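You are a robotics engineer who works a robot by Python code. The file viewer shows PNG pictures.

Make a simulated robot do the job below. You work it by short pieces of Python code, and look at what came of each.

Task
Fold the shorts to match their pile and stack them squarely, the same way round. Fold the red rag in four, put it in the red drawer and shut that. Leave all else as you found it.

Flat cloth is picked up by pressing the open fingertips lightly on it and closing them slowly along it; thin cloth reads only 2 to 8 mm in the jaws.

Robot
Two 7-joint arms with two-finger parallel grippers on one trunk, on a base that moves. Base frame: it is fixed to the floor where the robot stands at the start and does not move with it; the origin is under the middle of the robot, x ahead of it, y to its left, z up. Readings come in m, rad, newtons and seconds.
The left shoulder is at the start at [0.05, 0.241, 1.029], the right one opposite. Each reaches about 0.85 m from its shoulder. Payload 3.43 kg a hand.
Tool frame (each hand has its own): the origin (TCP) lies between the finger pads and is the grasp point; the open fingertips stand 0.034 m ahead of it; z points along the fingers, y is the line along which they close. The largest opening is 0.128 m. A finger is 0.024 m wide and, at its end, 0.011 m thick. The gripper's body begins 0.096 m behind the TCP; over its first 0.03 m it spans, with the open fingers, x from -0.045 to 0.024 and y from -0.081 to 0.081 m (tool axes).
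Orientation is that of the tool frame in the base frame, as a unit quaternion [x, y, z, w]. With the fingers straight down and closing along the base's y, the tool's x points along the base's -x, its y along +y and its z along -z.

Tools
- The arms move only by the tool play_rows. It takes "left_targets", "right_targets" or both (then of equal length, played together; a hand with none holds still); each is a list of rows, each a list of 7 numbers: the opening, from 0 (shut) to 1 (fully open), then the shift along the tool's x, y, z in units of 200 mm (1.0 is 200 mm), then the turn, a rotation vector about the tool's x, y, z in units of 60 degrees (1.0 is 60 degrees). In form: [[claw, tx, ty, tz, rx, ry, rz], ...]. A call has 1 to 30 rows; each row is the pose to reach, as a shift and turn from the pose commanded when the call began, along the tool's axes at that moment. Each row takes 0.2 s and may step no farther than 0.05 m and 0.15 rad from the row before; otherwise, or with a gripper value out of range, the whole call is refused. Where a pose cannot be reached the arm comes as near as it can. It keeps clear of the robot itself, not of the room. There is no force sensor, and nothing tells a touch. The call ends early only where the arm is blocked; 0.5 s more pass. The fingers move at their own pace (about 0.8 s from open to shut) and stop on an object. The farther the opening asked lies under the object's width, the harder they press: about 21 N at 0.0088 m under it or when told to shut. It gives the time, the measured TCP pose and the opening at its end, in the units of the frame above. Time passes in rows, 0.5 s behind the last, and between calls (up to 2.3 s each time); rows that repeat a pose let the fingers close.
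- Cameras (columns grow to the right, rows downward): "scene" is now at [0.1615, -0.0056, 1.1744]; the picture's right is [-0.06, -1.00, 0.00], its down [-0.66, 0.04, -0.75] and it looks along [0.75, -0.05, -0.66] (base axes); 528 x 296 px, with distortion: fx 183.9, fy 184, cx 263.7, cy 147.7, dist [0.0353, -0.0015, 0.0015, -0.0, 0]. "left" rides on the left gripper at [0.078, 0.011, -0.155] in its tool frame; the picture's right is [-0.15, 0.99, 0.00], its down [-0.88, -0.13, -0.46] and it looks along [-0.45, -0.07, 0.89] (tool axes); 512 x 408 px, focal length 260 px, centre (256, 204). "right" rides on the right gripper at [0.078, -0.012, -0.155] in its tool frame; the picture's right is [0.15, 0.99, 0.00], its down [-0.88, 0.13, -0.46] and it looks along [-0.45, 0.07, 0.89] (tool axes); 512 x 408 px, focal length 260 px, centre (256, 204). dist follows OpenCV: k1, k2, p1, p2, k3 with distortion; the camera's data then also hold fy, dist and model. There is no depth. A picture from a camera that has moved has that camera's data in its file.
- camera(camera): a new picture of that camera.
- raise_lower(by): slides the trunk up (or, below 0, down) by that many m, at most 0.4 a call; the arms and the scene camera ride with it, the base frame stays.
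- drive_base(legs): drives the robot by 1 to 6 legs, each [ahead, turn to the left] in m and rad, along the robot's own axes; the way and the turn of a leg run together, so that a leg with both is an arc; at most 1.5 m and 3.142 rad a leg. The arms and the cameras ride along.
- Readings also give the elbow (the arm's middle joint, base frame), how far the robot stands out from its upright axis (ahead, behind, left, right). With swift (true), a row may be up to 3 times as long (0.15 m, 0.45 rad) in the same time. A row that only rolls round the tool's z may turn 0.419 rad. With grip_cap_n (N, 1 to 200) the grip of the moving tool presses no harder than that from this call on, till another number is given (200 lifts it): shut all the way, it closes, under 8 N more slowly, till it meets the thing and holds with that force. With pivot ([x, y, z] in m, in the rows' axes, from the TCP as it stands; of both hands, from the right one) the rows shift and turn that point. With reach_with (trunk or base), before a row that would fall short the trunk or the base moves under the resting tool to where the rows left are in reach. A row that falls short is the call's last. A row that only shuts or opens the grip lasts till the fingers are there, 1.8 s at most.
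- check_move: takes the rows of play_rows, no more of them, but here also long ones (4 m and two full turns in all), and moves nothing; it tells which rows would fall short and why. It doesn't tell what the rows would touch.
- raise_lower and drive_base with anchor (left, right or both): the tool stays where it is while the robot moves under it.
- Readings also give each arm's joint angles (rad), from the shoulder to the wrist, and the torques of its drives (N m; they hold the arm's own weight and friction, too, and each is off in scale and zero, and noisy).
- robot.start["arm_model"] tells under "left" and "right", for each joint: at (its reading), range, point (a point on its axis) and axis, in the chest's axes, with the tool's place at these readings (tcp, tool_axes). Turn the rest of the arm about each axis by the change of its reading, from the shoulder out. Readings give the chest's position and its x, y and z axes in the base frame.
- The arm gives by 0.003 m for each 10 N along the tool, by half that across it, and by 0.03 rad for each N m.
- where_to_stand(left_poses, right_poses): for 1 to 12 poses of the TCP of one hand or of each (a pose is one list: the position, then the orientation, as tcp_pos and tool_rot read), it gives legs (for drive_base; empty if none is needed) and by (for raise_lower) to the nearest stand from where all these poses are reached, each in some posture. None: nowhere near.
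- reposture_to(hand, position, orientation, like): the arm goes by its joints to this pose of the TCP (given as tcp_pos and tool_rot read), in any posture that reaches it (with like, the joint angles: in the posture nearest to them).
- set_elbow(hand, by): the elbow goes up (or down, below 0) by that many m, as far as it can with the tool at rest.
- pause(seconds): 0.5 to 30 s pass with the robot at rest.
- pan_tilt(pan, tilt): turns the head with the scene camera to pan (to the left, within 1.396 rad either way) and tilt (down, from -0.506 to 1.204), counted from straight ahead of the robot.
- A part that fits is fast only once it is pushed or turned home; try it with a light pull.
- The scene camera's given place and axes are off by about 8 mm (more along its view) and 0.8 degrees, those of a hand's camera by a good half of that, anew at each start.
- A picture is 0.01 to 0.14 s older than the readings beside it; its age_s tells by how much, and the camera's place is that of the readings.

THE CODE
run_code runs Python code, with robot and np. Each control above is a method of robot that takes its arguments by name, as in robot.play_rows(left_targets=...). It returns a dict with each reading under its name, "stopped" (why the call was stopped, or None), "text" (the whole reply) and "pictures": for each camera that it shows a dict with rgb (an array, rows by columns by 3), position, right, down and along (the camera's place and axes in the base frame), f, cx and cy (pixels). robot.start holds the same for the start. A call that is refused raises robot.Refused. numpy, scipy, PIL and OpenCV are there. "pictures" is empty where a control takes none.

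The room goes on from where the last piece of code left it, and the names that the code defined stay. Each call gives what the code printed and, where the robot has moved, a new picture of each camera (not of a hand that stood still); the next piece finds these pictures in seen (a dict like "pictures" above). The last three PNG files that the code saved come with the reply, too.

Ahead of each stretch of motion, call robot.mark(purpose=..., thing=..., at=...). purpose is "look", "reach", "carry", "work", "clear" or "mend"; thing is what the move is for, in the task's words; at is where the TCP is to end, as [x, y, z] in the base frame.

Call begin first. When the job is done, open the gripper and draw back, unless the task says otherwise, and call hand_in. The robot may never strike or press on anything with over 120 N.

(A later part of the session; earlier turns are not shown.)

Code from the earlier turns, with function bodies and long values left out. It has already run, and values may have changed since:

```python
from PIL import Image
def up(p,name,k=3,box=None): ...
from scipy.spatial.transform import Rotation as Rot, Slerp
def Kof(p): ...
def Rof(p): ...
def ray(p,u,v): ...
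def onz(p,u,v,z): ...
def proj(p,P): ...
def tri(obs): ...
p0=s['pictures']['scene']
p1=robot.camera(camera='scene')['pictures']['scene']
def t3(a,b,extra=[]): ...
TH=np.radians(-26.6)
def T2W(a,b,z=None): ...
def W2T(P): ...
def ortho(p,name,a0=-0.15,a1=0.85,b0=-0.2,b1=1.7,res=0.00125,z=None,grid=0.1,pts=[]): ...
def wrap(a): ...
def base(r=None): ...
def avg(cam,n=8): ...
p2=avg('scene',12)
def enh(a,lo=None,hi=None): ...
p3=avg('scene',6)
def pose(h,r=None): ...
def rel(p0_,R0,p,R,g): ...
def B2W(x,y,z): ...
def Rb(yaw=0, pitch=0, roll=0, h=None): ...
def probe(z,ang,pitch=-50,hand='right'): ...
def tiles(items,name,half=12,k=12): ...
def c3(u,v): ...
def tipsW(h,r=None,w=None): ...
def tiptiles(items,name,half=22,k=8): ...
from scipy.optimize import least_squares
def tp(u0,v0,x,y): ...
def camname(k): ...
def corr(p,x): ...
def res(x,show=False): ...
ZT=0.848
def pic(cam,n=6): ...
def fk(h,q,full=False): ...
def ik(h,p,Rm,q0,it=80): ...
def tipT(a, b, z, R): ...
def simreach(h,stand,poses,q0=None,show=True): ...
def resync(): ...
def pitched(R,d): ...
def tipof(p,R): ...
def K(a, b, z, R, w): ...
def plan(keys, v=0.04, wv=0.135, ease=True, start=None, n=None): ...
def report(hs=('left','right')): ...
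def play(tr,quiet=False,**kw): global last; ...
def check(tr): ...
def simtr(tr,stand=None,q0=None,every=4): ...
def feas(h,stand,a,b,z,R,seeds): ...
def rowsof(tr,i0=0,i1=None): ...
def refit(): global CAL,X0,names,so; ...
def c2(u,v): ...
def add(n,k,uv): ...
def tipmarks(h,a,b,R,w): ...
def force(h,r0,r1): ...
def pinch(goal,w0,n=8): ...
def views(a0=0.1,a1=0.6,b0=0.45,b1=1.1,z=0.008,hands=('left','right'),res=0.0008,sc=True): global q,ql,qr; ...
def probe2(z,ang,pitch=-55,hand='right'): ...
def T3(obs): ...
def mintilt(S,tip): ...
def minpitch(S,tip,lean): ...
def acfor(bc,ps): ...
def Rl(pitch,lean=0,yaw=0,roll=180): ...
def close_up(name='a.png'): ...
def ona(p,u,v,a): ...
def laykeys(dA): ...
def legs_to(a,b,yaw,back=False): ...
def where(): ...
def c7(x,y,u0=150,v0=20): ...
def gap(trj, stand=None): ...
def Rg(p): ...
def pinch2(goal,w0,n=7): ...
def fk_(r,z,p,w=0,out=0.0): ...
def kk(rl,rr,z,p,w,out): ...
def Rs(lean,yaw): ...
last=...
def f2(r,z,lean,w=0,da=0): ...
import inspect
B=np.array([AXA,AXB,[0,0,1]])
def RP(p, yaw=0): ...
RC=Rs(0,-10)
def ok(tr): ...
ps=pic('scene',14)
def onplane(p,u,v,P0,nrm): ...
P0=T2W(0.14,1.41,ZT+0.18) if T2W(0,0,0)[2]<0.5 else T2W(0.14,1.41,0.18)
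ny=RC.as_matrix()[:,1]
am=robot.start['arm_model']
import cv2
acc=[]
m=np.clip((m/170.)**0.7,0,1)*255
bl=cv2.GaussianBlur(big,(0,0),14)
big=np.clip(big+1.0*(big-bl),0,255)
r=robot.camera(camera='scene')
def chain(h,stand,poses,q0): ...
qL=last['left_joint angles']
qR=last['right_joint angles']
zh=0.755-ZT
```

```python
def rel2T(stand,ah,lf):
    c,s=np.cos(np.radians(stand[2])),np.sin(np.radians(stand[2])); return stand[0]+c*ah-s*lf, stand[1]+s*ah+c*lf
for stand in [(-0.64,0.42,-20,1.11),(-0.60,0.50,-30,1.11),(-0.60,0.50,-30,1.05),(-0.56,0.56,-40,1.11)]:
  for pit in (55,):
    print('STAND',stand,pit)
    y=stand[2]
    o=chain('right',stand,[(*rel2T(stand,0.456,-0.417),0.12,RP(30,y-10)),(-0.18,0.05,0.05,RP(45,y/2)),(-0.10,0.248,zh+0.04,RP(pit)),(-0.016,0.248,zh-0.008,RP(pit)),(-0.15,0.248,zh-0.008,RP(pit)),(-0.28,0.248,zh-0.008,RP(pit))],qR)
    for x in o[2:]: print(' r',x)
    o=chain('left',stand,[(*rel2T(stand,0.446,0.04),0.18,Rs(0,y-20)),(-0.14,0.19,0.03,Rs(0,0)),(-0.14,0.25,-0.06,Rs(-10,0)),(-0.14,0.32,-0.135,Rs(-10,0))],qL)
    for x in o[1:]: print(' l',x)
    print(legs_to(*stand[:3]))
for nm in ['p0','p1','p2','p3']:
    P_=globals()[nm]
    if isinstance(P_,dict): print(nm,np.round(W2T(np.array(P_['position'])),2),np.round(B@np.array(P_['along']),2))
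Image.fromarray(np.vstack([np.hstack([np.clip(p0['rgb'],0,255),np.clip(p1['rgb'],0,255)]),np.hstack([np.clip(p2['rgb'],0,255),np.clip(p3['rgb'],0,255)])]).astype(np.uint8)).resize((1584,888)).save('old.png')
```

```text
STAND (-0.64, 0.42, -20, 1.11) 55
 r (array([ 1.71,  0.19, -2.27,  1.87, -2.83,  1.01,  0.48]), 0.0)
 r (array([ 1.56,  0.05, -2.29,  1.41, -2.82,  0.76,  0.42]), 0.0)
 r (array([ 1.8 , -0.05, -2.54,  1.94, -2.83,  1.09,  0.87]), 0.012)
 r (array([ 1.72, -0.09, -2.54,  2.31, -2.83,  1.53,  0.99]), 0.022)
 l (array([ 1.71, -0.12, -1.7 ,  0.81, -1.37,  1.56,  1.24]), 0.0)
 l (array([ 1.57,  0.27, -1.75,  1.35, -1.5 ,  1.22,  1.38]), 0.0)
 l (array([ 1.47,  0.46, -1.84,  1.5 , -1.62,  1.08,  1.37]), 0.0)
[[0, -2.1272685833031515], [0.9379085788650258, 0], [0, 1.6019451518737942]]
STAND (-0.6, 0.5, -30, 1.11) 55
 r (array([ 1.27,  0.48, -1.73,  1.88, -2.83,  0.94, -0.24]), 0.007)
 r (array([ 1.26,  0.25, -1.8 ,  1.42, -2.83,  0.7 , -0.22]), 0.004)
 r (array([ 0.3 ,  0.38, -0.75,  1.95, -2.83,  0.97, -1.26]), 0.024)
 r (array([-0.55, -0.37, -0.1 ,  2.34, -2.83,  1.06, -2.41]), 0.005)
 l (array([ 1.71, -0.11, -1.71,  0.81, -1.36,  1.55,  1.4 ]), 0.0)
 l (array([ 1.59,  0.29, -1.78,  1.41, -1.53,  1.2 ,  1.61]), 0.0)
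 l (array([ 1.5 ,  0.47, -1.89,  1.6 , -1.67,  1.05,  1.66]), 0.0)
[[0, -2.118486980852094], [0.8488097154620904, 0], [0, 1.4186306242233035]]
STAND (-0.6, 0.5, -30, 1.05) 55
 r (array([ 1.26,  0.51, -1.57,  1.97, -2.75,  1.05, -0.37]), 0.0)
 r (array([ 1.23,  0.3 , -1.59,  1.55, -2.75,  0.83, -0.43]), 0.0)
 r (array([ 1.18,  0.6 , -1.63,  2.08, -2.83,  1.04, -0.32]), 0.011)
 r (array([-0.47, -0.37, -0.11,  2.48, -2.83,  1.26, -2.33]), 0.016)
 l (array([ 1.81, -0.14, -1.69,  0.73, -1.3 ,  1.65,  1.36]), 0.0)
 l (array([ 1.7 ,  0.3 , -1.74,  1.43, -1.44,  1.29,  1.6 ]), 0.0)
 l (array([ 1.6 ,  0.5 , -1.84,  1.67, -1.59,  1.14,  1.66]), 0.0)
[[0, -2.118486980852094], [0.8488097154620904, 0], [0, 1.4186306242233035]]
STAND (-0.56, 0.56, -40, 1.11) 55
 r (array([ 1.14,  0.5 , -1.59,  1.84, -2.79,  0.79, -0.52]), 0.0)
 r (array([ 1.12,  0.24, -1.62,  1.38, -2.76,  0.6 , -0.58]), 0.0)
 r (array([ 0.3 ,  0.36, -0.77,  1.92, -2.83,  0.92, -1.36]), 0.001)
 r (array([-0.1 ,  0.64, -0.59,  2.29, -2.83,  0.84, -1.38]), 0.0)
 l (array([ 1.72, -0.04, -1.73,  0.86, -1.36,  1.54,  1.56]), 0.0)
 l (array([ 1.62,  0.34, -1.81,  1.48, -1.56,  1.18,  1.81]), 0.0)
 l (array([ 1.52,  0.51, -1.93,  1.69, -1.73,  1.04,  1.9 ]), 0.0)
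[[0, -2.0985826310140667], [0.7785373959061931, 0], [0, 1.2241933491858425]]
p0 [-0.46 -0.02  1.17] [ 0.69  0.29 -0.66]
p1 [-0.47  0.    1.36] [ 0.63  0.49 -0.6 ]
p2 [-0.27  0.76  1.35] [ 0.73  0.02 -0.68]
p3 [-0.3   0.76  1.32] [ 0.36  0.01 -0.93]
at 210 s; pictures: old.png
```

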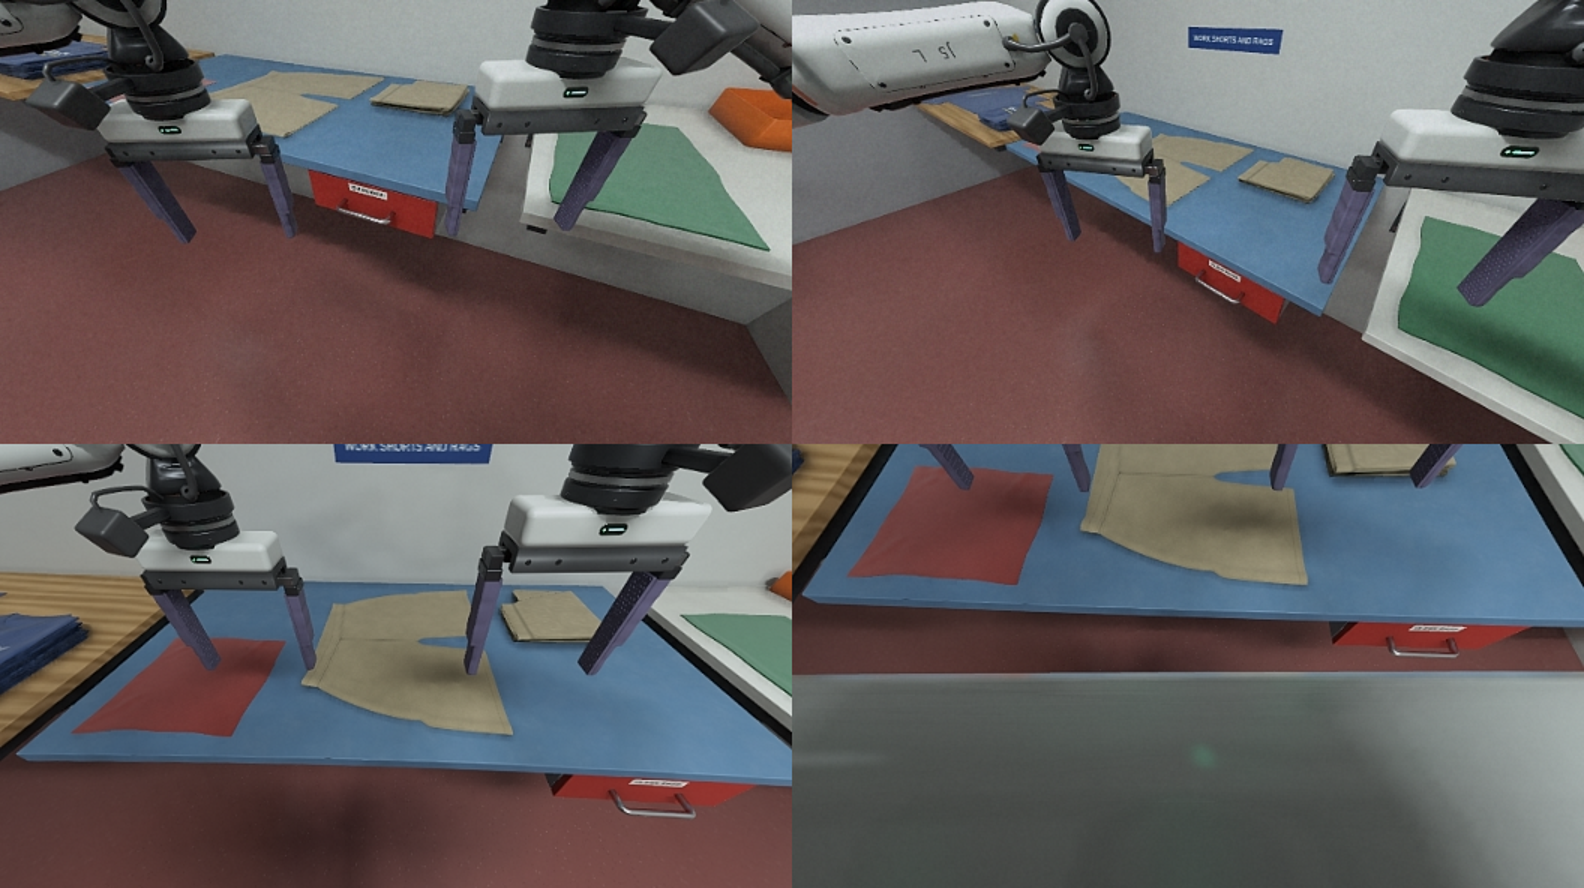

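```python
for stand in [(-0.66,0.25,0,1.11),(-0.65,0.33,-10,1.11),(-0.63,0.42,-20,1.11),(-0.65,0.33,-10,1.06)]:
  y=stand[2]
  for pit in (30,40):
    print('STAND',stand,pit)
    o=chain('right',stand,[(*rel2T(stand,0.456,-0.417),0.12,RP(30,y-10)),(-0.18,0.05,0.05,RP(pit,y/2)),(-0.08,0.248,zh+0.06,RP(pit)),(-0.022,0.248,zh-0.01,RP(pit)),(-0.15,0.248,zh-0.01,RP(pit)),(-0.29,0.248,zh-0.01,RP(pit))],qR)
    for x in o[3:]: print(' r',x)
  o=chain('left',stand,[(*rel2T(stand,0.446,0.04),0.18,Rs(0,y-20)),(-0.14,0.19,0.13,Rs(0,0)),(-0.14,0.19,0.0,Rs(0,0)),(-0.14,0.25,-0.06,Rs(-10,0)),(-0.14,0.32,-0.135,Rs(-10,0))],qL)
  for x in o[1:]: print(' l',x)
up(p3,'old.png',8,(350,105,505,155))
up(p0,'old2.png',10,(195,100,305,170))
```

```text
STAND (-0.66, 0.25, 0, 1.11) 30
 r (array([ 1.32,  0.11, -1.62,  1.18, -2.27,  1.19, -0.34]), 0.0)
 r (array([ 1.29,  0.25, -1.69,  1.74, -2.4 ,  1.44,  0.03]), 0.0)
 r (array([ 1.21,  0.2 , -1.77,  2.13, -2.5 ,  1.74,  0.37]), 0.0)
STAND (-0.66, 0.25, 0, 1.11) 40
 r (array([ 1.27,  0.16, -1.66,  1.34, -2.54,  1.19, -0.14]), 0.0)
 r (array([ 1.22,  0.25, -1.73,  1.82, -2.66,  1.5 ,  0.14]), 0.0)
 r (array([ 1.1 ,  0.17, -1.84,  2.16, -2.78,  1.87,  0.39]), 0.0)
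 l (array([ 1.87, -0.15, -1.6 ,  0.83, -1.3 ,  1.72,  0.95]), 0.0)
 l (array([ 1.67, -0.1 , -1.71,  0.97, -1.41,  1.5 ,  1.02]), 0.0)
 l (array([ 1.55,  0.24, -1.72,  1.29, -1.46,  1.27,  1.  ]), 0.0)
 l (array([ 1.43,  0.39, -1.78,  1.34, -1.53,  1.14,  0.89]), 0.0)
STAND (-0.65, 0.33, -10, 1.11) 30
 r (array([ 1.32,  0.1 , -1.62,  1.18, -2.24,  1.12, -0.49]), 0.0)
 r (array([ 1.29,  0.3 , -1.69,  1.78, -2.4 ,  1.34, -0.13]), 0.0)
 r (array([ 1.21,  0.34, -1.79,  2.24, -2.56,  1.63,  0.19]), 0.0)
STAND (-0.65, 0.33, -10, 1.11) 40
 r (array([ 1.26,  0.16, -1.66,  1.35, -2.52,  1.09, -0.28]), 0.0)
 r (array([ 1.21,  0.32, -1.72,  1.88, -2.69,  1.38, -0.01]), 0.0)
 r (array([ 1.16,  0.32, -1.91,  2.28, -2.83,  1.71,  0.29]), 0.0)
 l (array([ 1.87, -0.12, -1.62,  0.83, -1.29,  1.71,  1.1 ]), 0.0)
 l (array([ 1.67, -0.08, -1.73,  0.97, -1.4 ,  1.49,  1.17]), 0.0)
 l (array([ 1.57,  0.28, -1.75,  1.37, -1.48,  1.23,  1.21]), 0.0)
 l (array([ 1.46,  0.46, -1.83,  1.47, -1.58,  1.1 ,  1.15]), 0.0)
STAND (-0.63, 0.42, -20, 1.11) 30
 r (array([ 1.31,  0.1 , -1.61,  1.17, -2.19,  1.05, -0.69]), 0.0)
 r (array([ 1.29,  0.38, -1.67,  1.81, -2.38,  1.23, -0.33]), 0.0)
 r (array([ 1.21,  0.55, -1.77,  2.31, -2.59,  1.46, -0.06]), 0.0)
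STAND (-0.63, 0.42, -20, 1.11) 40
 r (array([ 1.26,  0.19, -1.64,  1.35, -2.47,  0.97, -0.47]), 0.0)
 r (array([ 1.2 ,  0.43, -1.7 ,  1.92, -2.68,  1.22, -0.2 ]), 0.0)
 r (array([ 1.48,  0.42, -2.19,  2.37, -2.83,  1.39,  0.37]), 0.0)
 l (array([ 1.87, -0.16, -1.64,  0.72, -1.29,  1.72,  1.21]), 0.0)
 l (array([ 1.67, -0.11, -1.74,  0.88, -1.38,  1.5 ,  1.29]), 0.0)
 l (array([ 1.59,  0.28, -1.77,  1.39, -1.5 ,  1.21,  1.42]), 0.0)
 l (array([ 1.48,  0.46, -1.87,  1.54, -1.62,  1.06,  1.41]), 0.0)
STAND (-0.65, 0.33, -10, 1.06) 30
 r (array([ 1.4 ,  0.12, -1.59,  1.25, -2.17,  1.2 , -0.5 ]), 0.0)
 r (array([ 1.39,  0.31, -1.64,  1.84, -2.29,  1.41, -0.14]), 0.0)
 r (array([ 1.33,  0.33, -1.71,  2.3 , -2.39,  1.69,  0.21]), 0.0)
STAND (-0.65, 0.33, -10, 1.06) 40
 r (array([ 1.35,  0.18, -1.63,  1.42, -2.43,  1.17, -0.31]), 0.0)
 r (array([ 1.32,  0.33, -1.68,  1.95, -2.56,  1.44, -0.02]), 0.0)
 r (array([ 1.23,  0.31, -1.79,  2.37, -2.7 ,  1.81,  0.26]), 0.0)
 l (array([ 1.96, -0.18, -1.59,  0.68, -1.26,  1.8 ,  1.03]), 0.0)
 l (array([ 1.75, -0.08, -1.69,  0.95, -1.34,  1.57,  1.16]), 0.0)
 l (array([ 1.65,  0.29, -1.7 ,  1.39, -1.42,  1.31,  1.22]), 0.0)
 l (array([ 1.54,  0.48, -1.78,  1.53, -1.53,  1.18,  1.17]), 0.0)
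at 210 s; pictures: old.png, old2.png
```

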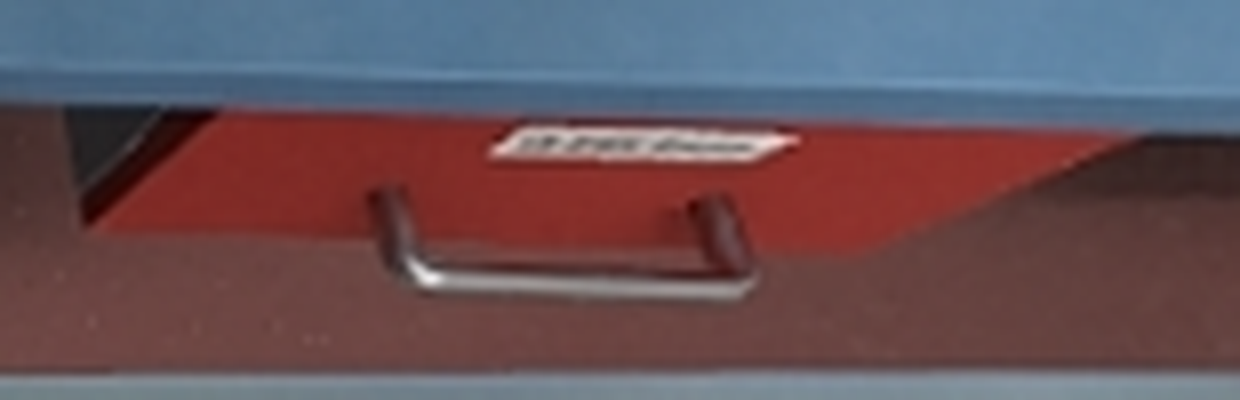

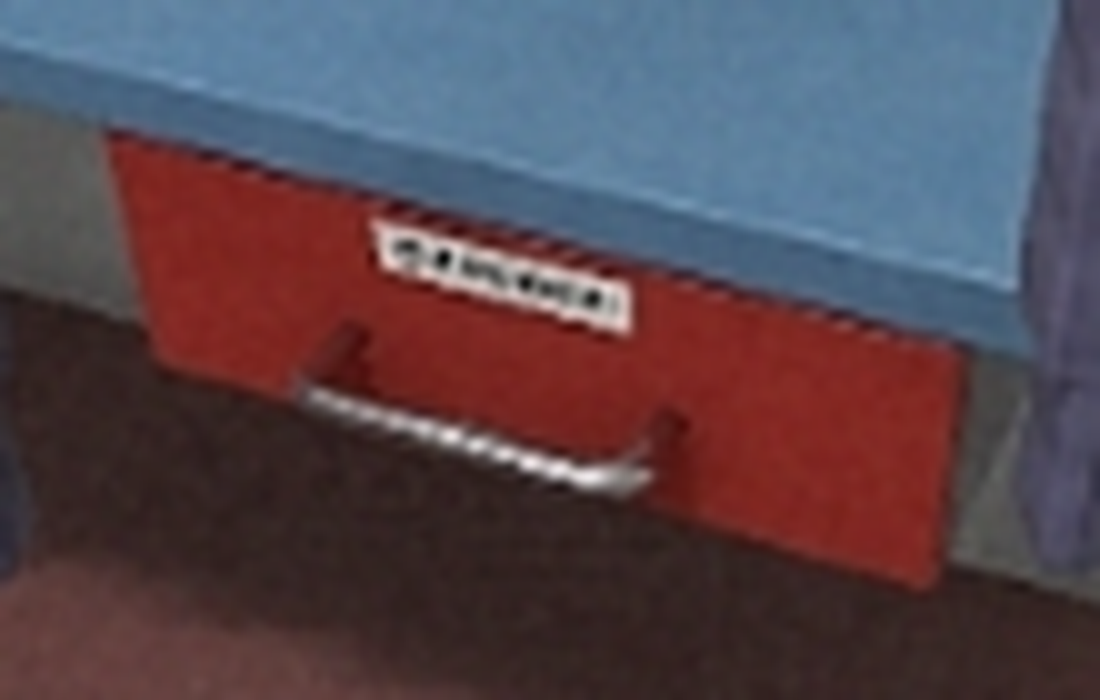

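```python
GOAL=(-0.63,0.31,-10)
def route(goal,r=0.12):
    x,y,hd=last['robot x, y, heading']; a0,b0,_=W2T(np.array([x,y,0])); h0=np.degrees(hd-TH)
    h=-115.
    for _ in range(10):
        d=r*np.array([np.sin(np.radians(goal[2]))-np.sin(np.radians(h)),-np.cos(np.radians(goal[2]))+np.cos(np.radians(h))])
        v_=np.array(goal[:2])-d-[a0,b0]; h=np.degrees(np.arctan2(v_[1],v_[0]))
    return [[0,float(np.radians(h-h0))],[float(np.linalg.norm(v_)),0],[float(r*np.radians(goal[2]-h)),float(np.radians(goal[2]-h))]]
lg=route(GOAL); print(lg)
robot.mark(purpose="carry",thing="red rag, to the red drawer",at=[float(x) for x in tipT(*rel2T(GOAL,0.446,0.04),0.18,RC)])
last=robot.drive_base(legs=lg[:1]); resync(); where(); report()
print(route(GOAL))
```

```text
[[0, -2.2303325913169427], [0.9113613383666309, 0], [0.22554505021044213, 1.879542085087018]]
base [-0.2852  1.2924] yaw -117.16 zc 1.1107 stopped None
left tip [-0.4564  0.8797  0.1808] cmd [-0.4564  0.8797  0.1808] open 0.0036 rot err 0.000 
   q [1.958, 0.286, -1.489, 1.466, -1.213, 1.791, 0.857] 
   tau [12.69, 1.2, 4.95, -1.12, 0.09, -0.08, 0.06]
right tip [-0.8682  1.0791  0.1201] cmd [-0.8682  1.0791  0.1201] open 0.06 rot err 0.000 
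   q [1.649, 1.543, -1.321, 2.159, -1.759, 1.468, -0.791] 
   tau [7.03, -0.36, 6.31, -1.85, -0.33, -0.3, 0.08]
[[0, -0.015112181990656346], [0.9151310760479315, 0], [0.22623860109128782, 1.8853216757607318]]
at 217 s; pictures: scene, right, left
```

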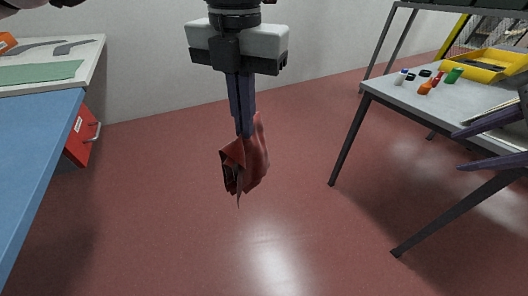

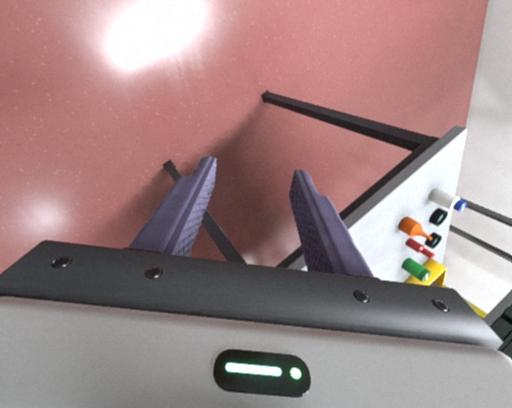

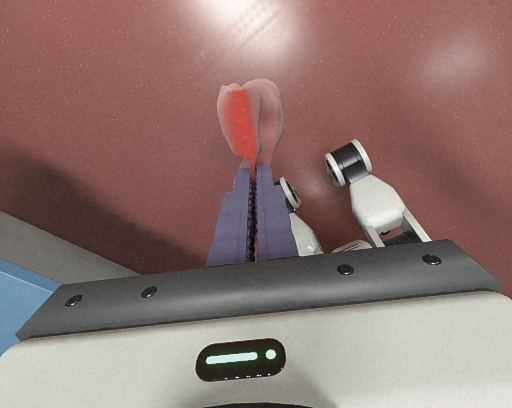

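```python
ps=pic('scene',16); pl=pic('left',6); pr=pic('right',3)
m=np.array(ps['rgb'],float)[105:215,205:280]
m=np.clip((m/170.)**0.75,0,1)*255
big=cv2.resize(m.astype(np.float32),None,fx=11,fy=11,interpolation=cv2.INTER_LANCZOS4)
bl=cv2.GaussianBlur(big,(0,0),10); big=np.clip(big+0.7*(big-bl),0,255)
Image.fromarray(big.astype(np.uint8)).save('s.png')
up(pl,'l.png',5,(190,60,330,280))
up(ps,'s2.png',4,(300,0,528,296))
Z=np.array([0,0,1.])
for nm,(u,v) in {'foot1':(331,186),'foot2':(396,255),'foot3':(429,140),'foot4':(361,92),'wall':(250,95)}.items():
    print(nm,np.round(W2T(onplane(ps,u,v,np.zeros(3),Z)),3))
F1=onplane(ps,331,186,np.zeros(3),Z); F2=onplane(ps,396,255,np.zeros(3),Z)
n_=np.cross(F2-F1,Z); n_/=np.linalg.norm(n_)
for nm,(u,v) in {'top corner':(360,82),'top edge':(500,157),'bottle':(400,75)}.items():
    print(nm,np.round(W2T(onplane(ps,u,v,F1,n_)),3))
print(last['stands out'], np.round(W2T(np.array(last['right_elbow'])),3))
```

```text
foot1 [-1.259  0.621  0.   ]
foot2 [-1.254  1.173 -0.   ]
foot3 [-2.533  0.645  0.   ]
foot4 [-2.784 -0.42   0.   ]
wall [-1.325 -1.09   0.   ]
top corner [-1.26   0.536  0.833]
top edge [-1.255  1.115  0.8  ]
bottle [-1.258  0.705  0.928]
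[0.54, 0.28, 0.37, 0.61] [-0.815  1.475  1.118]
at 218 s; pictures: s.png, l.png, s2.png
```

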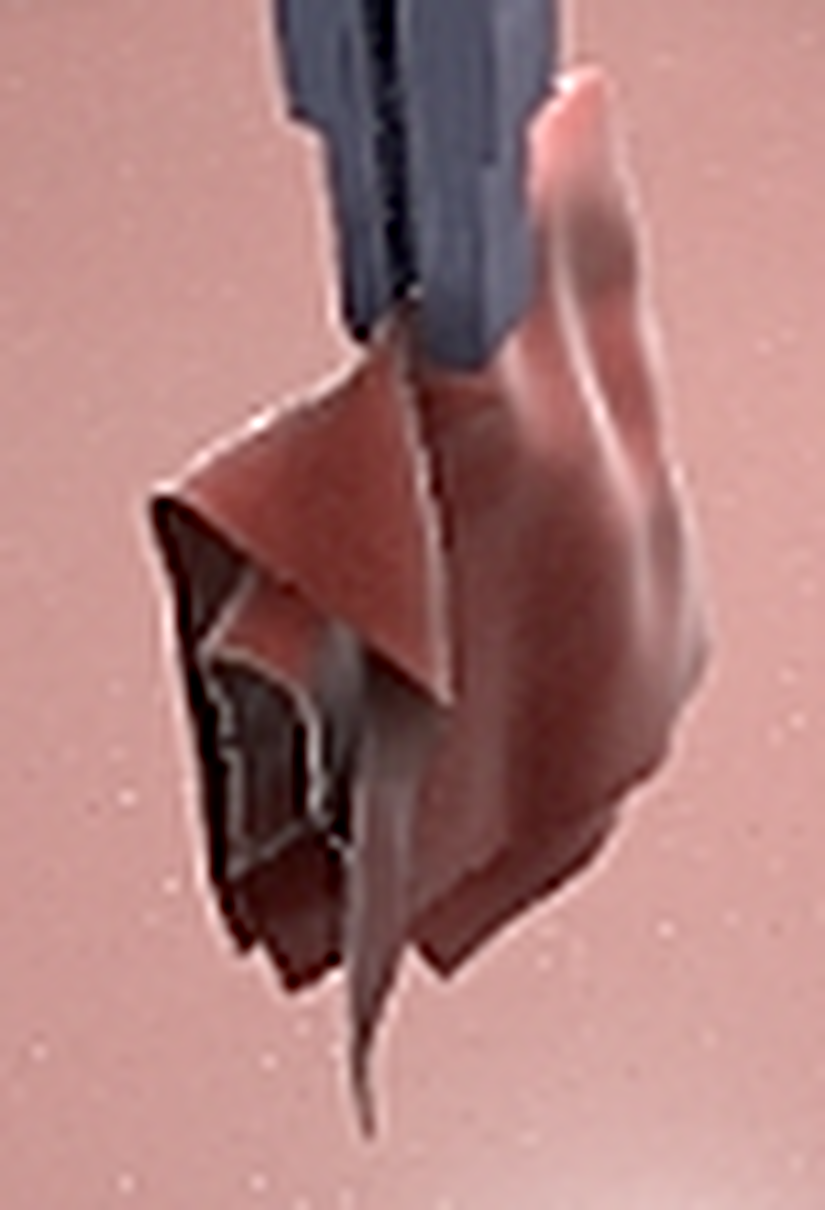

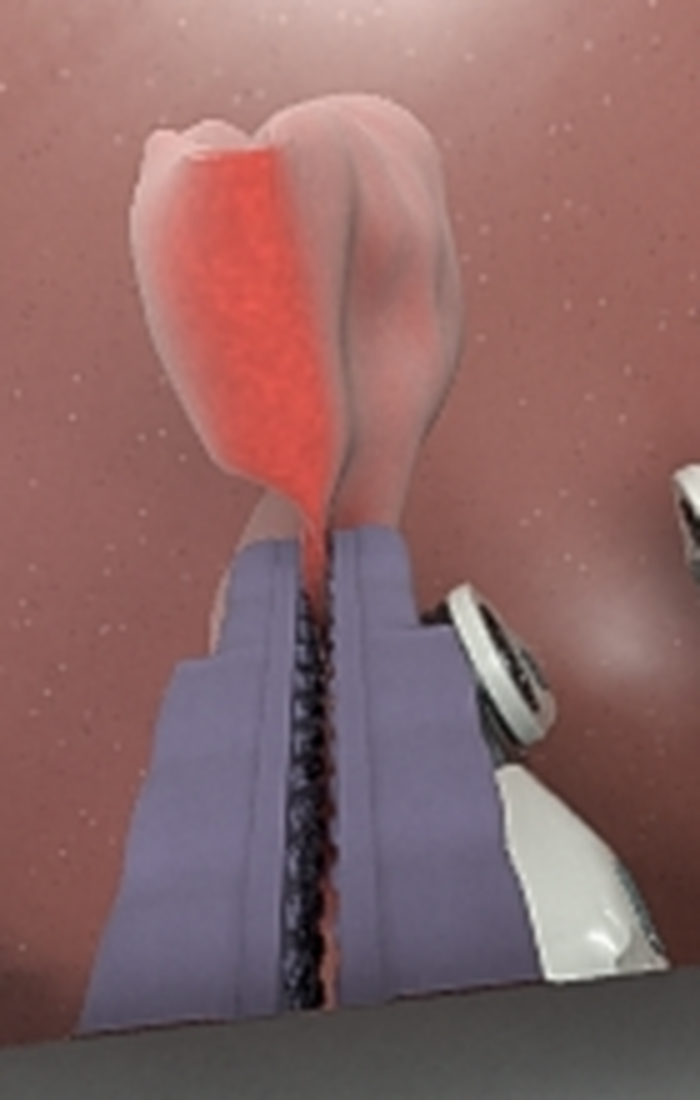

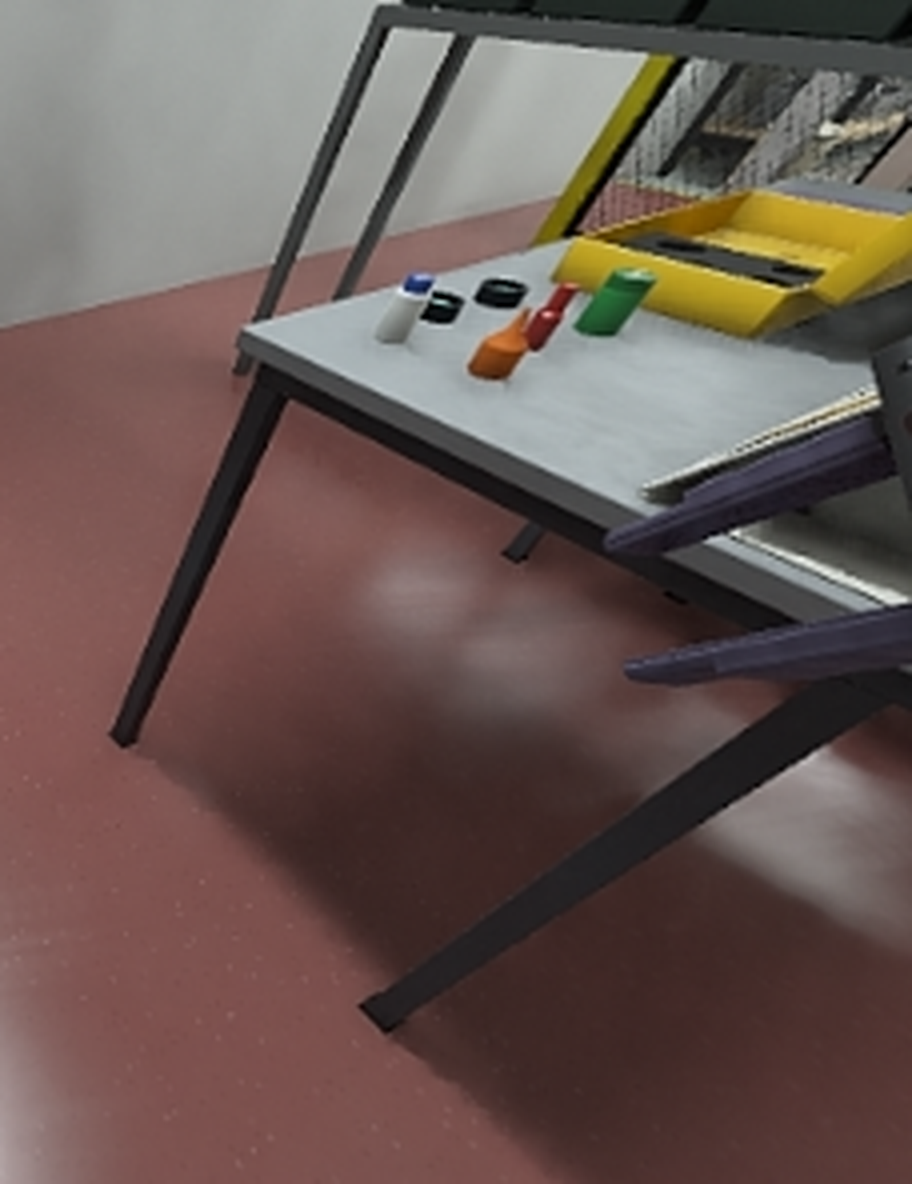

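```python
def fwd(a,b,h,legs,n=20):
    P=[(a,b,h)]
    for s_,t_ in legs:
        for i in range(n):
            hm=h+t_/n/2; a+=s_/n*np.cos(hm); b+=s_/n*np.sin(hm); h+=t_/n; P.append((a,b,h))
    return np.array(P)
x,y,hd=last['robot x, y, heading']; a0,b0,_=W2T(np.array([x,y,0])); h0=hd-TH
hg=np.radians(GOAL[2])
def mk(v): 
    t2=hg-h0-v[1]; return [[float(v[0]),float(v[1])],[float(0.05*t2),float(t2)]]
so=least_squares(lambda v: fwd(a0,b0,h0,mk(v))[-1,:2]-GOAL[:2],[1.0,0.1])
lg=mk(so.x); print(lg)
P=fwd(a0,b0,h0,lg)
for nm,(ah,lf) in {'elbow':(0.08,-0.61),'rhand':(0.46,-0.43),'rear':(-0.28,-0.3),'lhand':(0.54,0.04)}.items():
    A=P[:,0]+ah*np.cos(P[:,2])-lf*np.sin(P[:,2]); Bb=P[:,1]+ah*np.sin(P[:,2])+lf*np.cos(P[:,2])
    m_=(Bb>0.5)&(Bb<1.3)
    print(nm,'min a beside bench',np.round(A[m_].min(),2) if m_.any() else None,'max a',np.round(A.max(),2))
last=robot.drive_base(legs=lg); resync(); where(); report()
ps=pic('scene',10)
up(ps,'s.png',3,None)
```

```text
[[0.9954915028234672, 0.15579608015099328], [0.08572067068095411, 1.714413413619082]]
elbow min a beside bench -1.26 max a -0.66
rhand min a beside bench -1.09 max a -0.25
rear min a beside bench -1.04 max a -0.42
lhand min a beside bench -0.6 max a -0.09
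base [-0.6337  0.2999] yaw -11.27 zc 1.1107 stopped None
left tip [-0.1895  0.2522  0.1808] cmd [-0.1895  0.2522  0.1808] open 0.0036 rot err 0.000 
   q [1.957, 0.288, -1.489, 1.468, -1.213, 1.791, 0.855] 
   tau [13.25, 0.22, 4.98, -1.45, 0.05, -0.02, 0.09]
right tip [-0.2669 -0.199   0.1199] cmd [-0.2669 -0.199   0.1199] open 0.06 rot err 0.000 
   q [1.648, 1.545, -1.319, 2.159, -1.758, 1.466, -0.789] 
   tau [7.06, -0.14, 6.12, -1.54, -0.39, -0.29, 0.05]
at 228 s; pictures: scene, right, left, s.png
```

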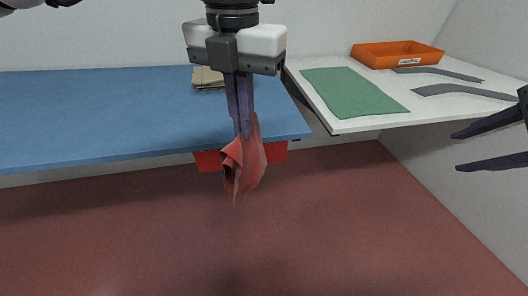

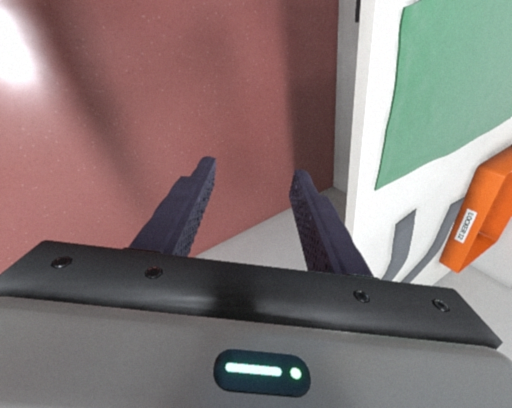

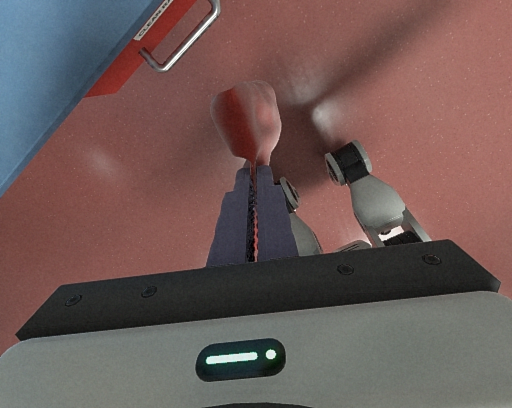

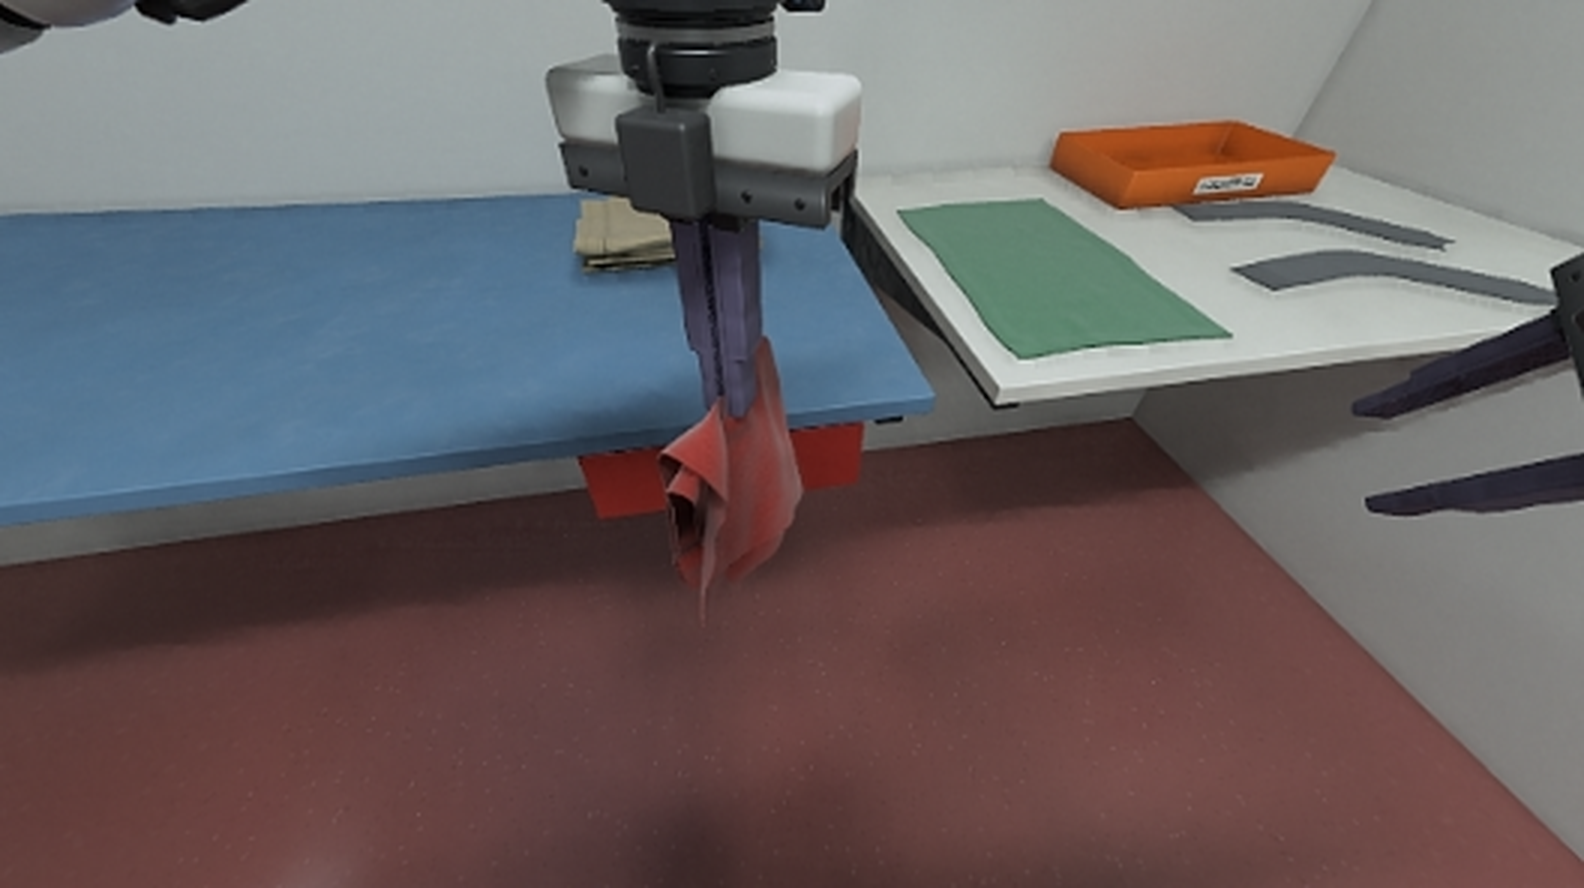

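```python
plA=pic('left',4); psA=ps
RD=RP(33)
RW=Rb(0,0,180)
keys={'right':[K(-0.225,-0.07,0.10,RP(31,-15),0.055),K(-0.16,0.08,0.055,RP(32,-7),0.046),K(-0.10,0.20,0.0,RP(33,-1),0.038),K(-0.066,0.248,-0.04,RD,0.036)],
      'left':[K(-0.183,0.33,0.18,Rb(-24,0,180),0),K(-0.175,0.42,0.178,Rb(-14,0,180),0),K(-0.165,0.485,0.173,Rb(-4,0,180),0),K(-0.16,0.51,0.17,RW,0)]}
tr=plan(keys,v=0.04); print(len(tr['left']),gap(tr))
if ok(tr):
    robot.mark(purpose="reach",thing="red drawer's handle",at=[float(x) for x in tipT(-0.066,0.248,-0.04,RD)])
    play(tr)
    ps=pic('scene',10); pr=pic('right',5); pl=pic('left',4)
    up(ps,'s.png',6,(90,40,330,230)); up(pr,'r.png',2,None)
```

```text
15 0.3315906484929108
15 rows: every row is in reach
right tip [-0.0661  0.248  -0.0399] cmd [-0.066  0.248 -0.04 ] open 0.0363 rot err 0.005 
   q [1.403, 0.124, -1.614, 1.531, -2.292, 1.33, -0.257] 
   tau [14.54, -1.17, 6.51, 0.24, -0.63, 0.06, 0.12]
left tip [-0.1599  0.5104  0.1697] cmd [-0.16  0.51  0.17] open 0.0036 rot err 0.005 
   q [2.016, 1.012, -1.574, 1.775, -1.253, 1.88, 1.011] 
   tau [10.34, -3.36, 5.29, -1.07, 0.09, -0.13, 0.05]
at 233 s; pictures: scene, right, left, s.png, r.png
```

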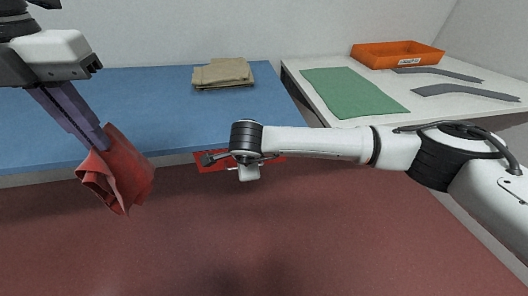

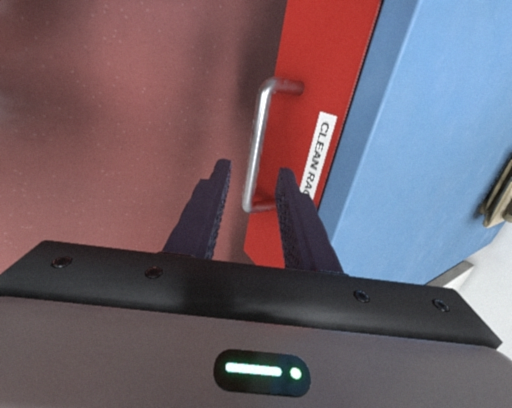

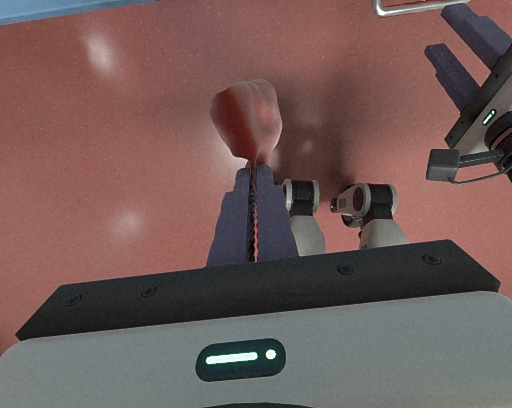

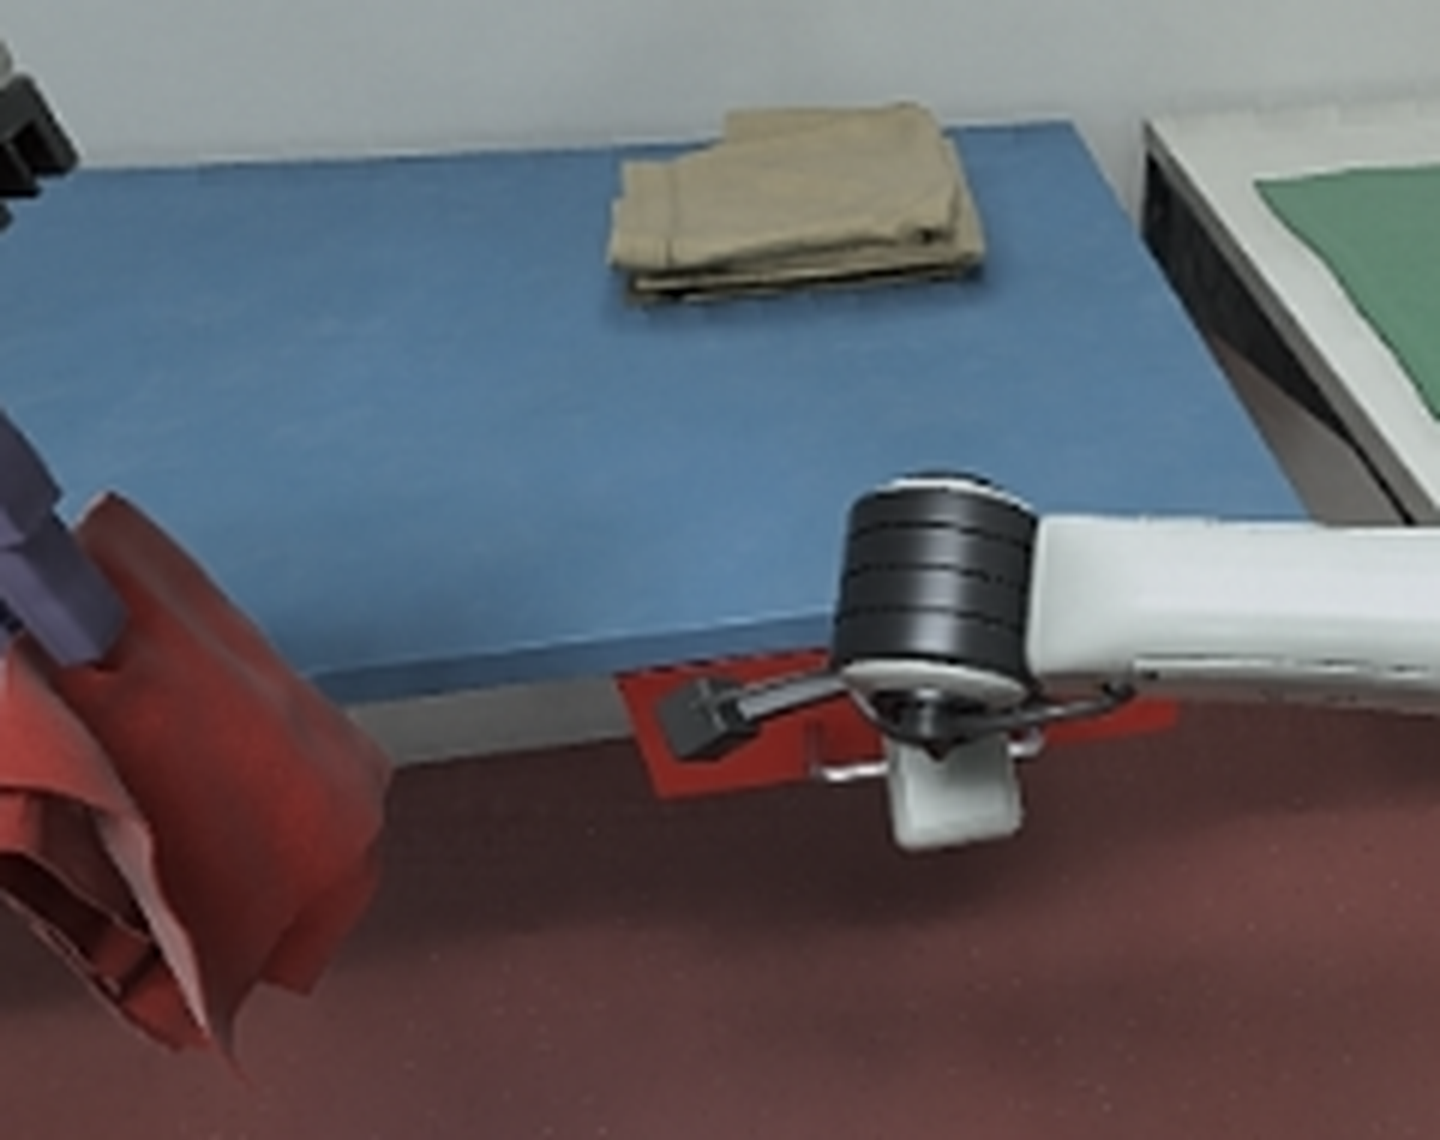

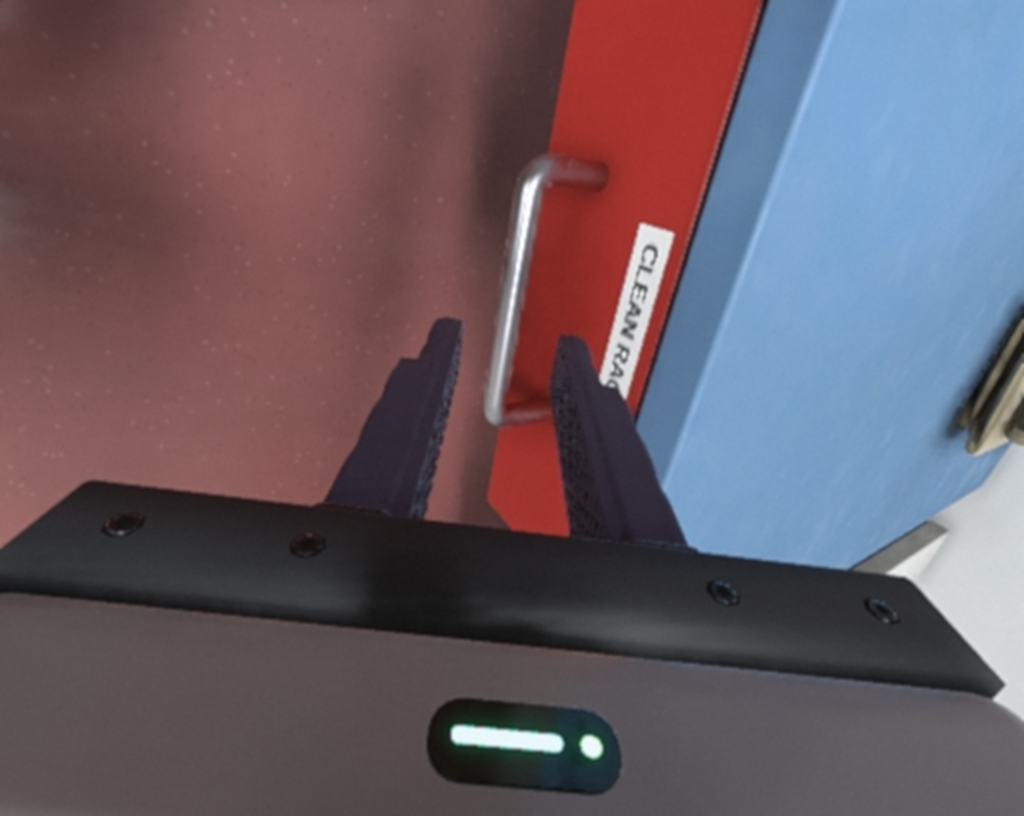

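```python
def T(obs):
    r=tri(obs); X=r[0] if isinstance(r,tuple) else r
    return np.round(W2T(np.array(X)),4), [np.round(np.array(proj(p,X)).ravel()[:2]-[u,v],1).tolist() for p,u,v in obs]
print('left bend',T([(pr,268,84),(plA,163,68.5),(pl,380.5,12),(ps,227,168.7)]))
print('right bend',T([(pr,247,207),(plA,216.5,9),(ps,262,164.2)]))
print('left foot',T([(pr,299,88),(plA,143,50),(ps,225.5,160.8)]))
print('front low left',T([(plA,85,97),(ps,200,173)]))
ims=[]
for p_,box in [(pr,(220,60,330,230)),(plA,(70,0,240,110)),(pl,(360,0,480,40))]:
    im=Image.fromarray(np.clip(p_['rgb'],0,255).astype(np.uint8)).crop(box); ims.append(im.resize((im.width*5,im.height*5),Image.BICUBIC))
W_=Image.new('RGB',(550+850,850)); W_.paste(ims[0],(0,0)); W_.paste(ims[1],(550,0)); W_.paste(ims[2],(550,600)); W_.save('h.png')
```

```text
left bend (array([-0.0306,  0.3101,  0.7562]), [[-0.7, 1.3], [-0.4, 0.7], [0.2, -0.8], [-0.0, 0.1]])
right bend (array([-0.0335,  0.1874,  0.7574]), [[-0.0, -0.9], [2.1, -0.7], [-0.6, -0.3]])
left foot (array([0.0054, 0.3119, 0.759 ]), [[0.7, -0.5], [-0.0, 0.1], [0.3, 0.1]])
front low left (array([0.0297, 0.4361, 0.7107]), [[14.6, -4.4], [-6.0, -3.1]])
at 233 s; pictures: h.png
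```

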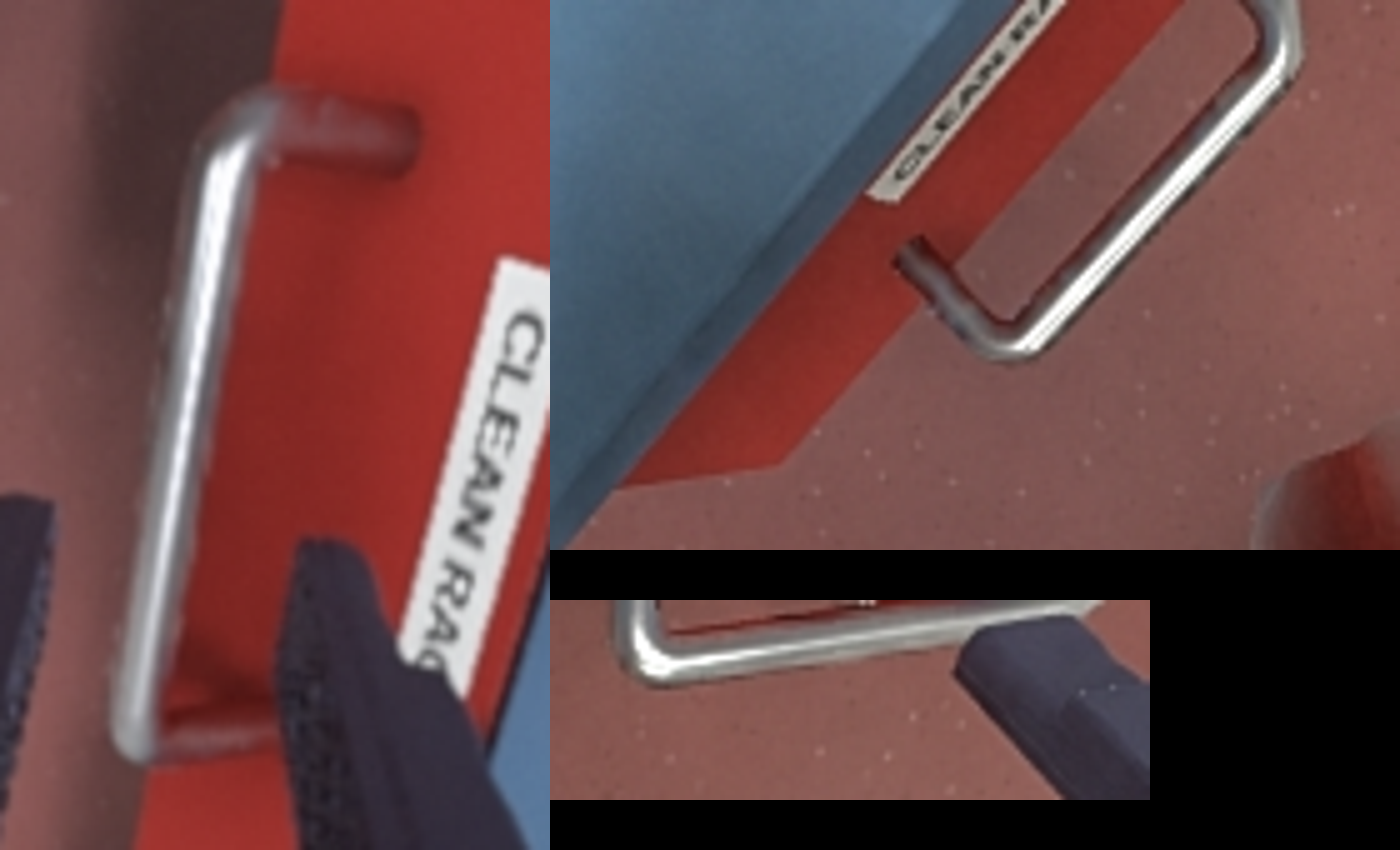

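```python
HA,HB,HZ=-0.0253,0.249,0.7436-ZT
def hk(d,w=0.0): return K(HA-d,HB+0.011*d,HZ,RD,w)
robot.mark(purpose="reach",thing="red drawer's handle",at=[float(x) for x in tipT(HA,HB,HZ,RD)])
tr=plan({'right':[K(HA-0.02,HB,HZ+0.031,RD,0.032),K(HA,HB,HZ,RD,0.030)]},v=0.022)
tr['right'].append((tipT(HA,HB,HZ,RD),RD,0.0))
if ok(tr):
    play(tr)
    rG=dict(last)
    if 0.006<last['right_opening']<0.016:
        tr=plan({'right':[hk(0.16)]},v=0.022)
        if ok(tr):
            robot.mark(purpose="work",thing="red drawer: pull it open",at=[float(x) for x in hk(0.16)[0]])
            play(tr); print(force('right',rG,last))
ps=pic('scene',10); pr=pic('right',4); pl=pic('left',4)
up(ps,'s.png',6,(130,90,350,260))
```

```text
7 rows: every row is in reach
right tip [-0.0244  0.2497 -0.1032] cmd [-0.0253  0.249  -0.1044] open 0.0139 rot err 0.005 
   q [1.306, 0.035, -1.665, 1.251, -2.344, 1.145, -0.344] 
   tau [13.1, -0.99, 4.79, 1.0, 0.03, 0.35, 0.0]
10 rows: every row is in reach
right tip [-0.1847  0.2524 -0.1032] cmd [-0.1853  0.2508 -0.1044] open 0.0139 rot err 0.008 
   q [1.253, 0.199, -1.751, 1.915, -2.534, 1.47, 0.068] 
   tau [10.96, 0.3, 4.17, 0.72, 0.43, 1.01, -0.19]
(array([0.9, 2. , 2.6]), np.float64(4.0))
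at 237 s; pictures: scene, right, s.png
```

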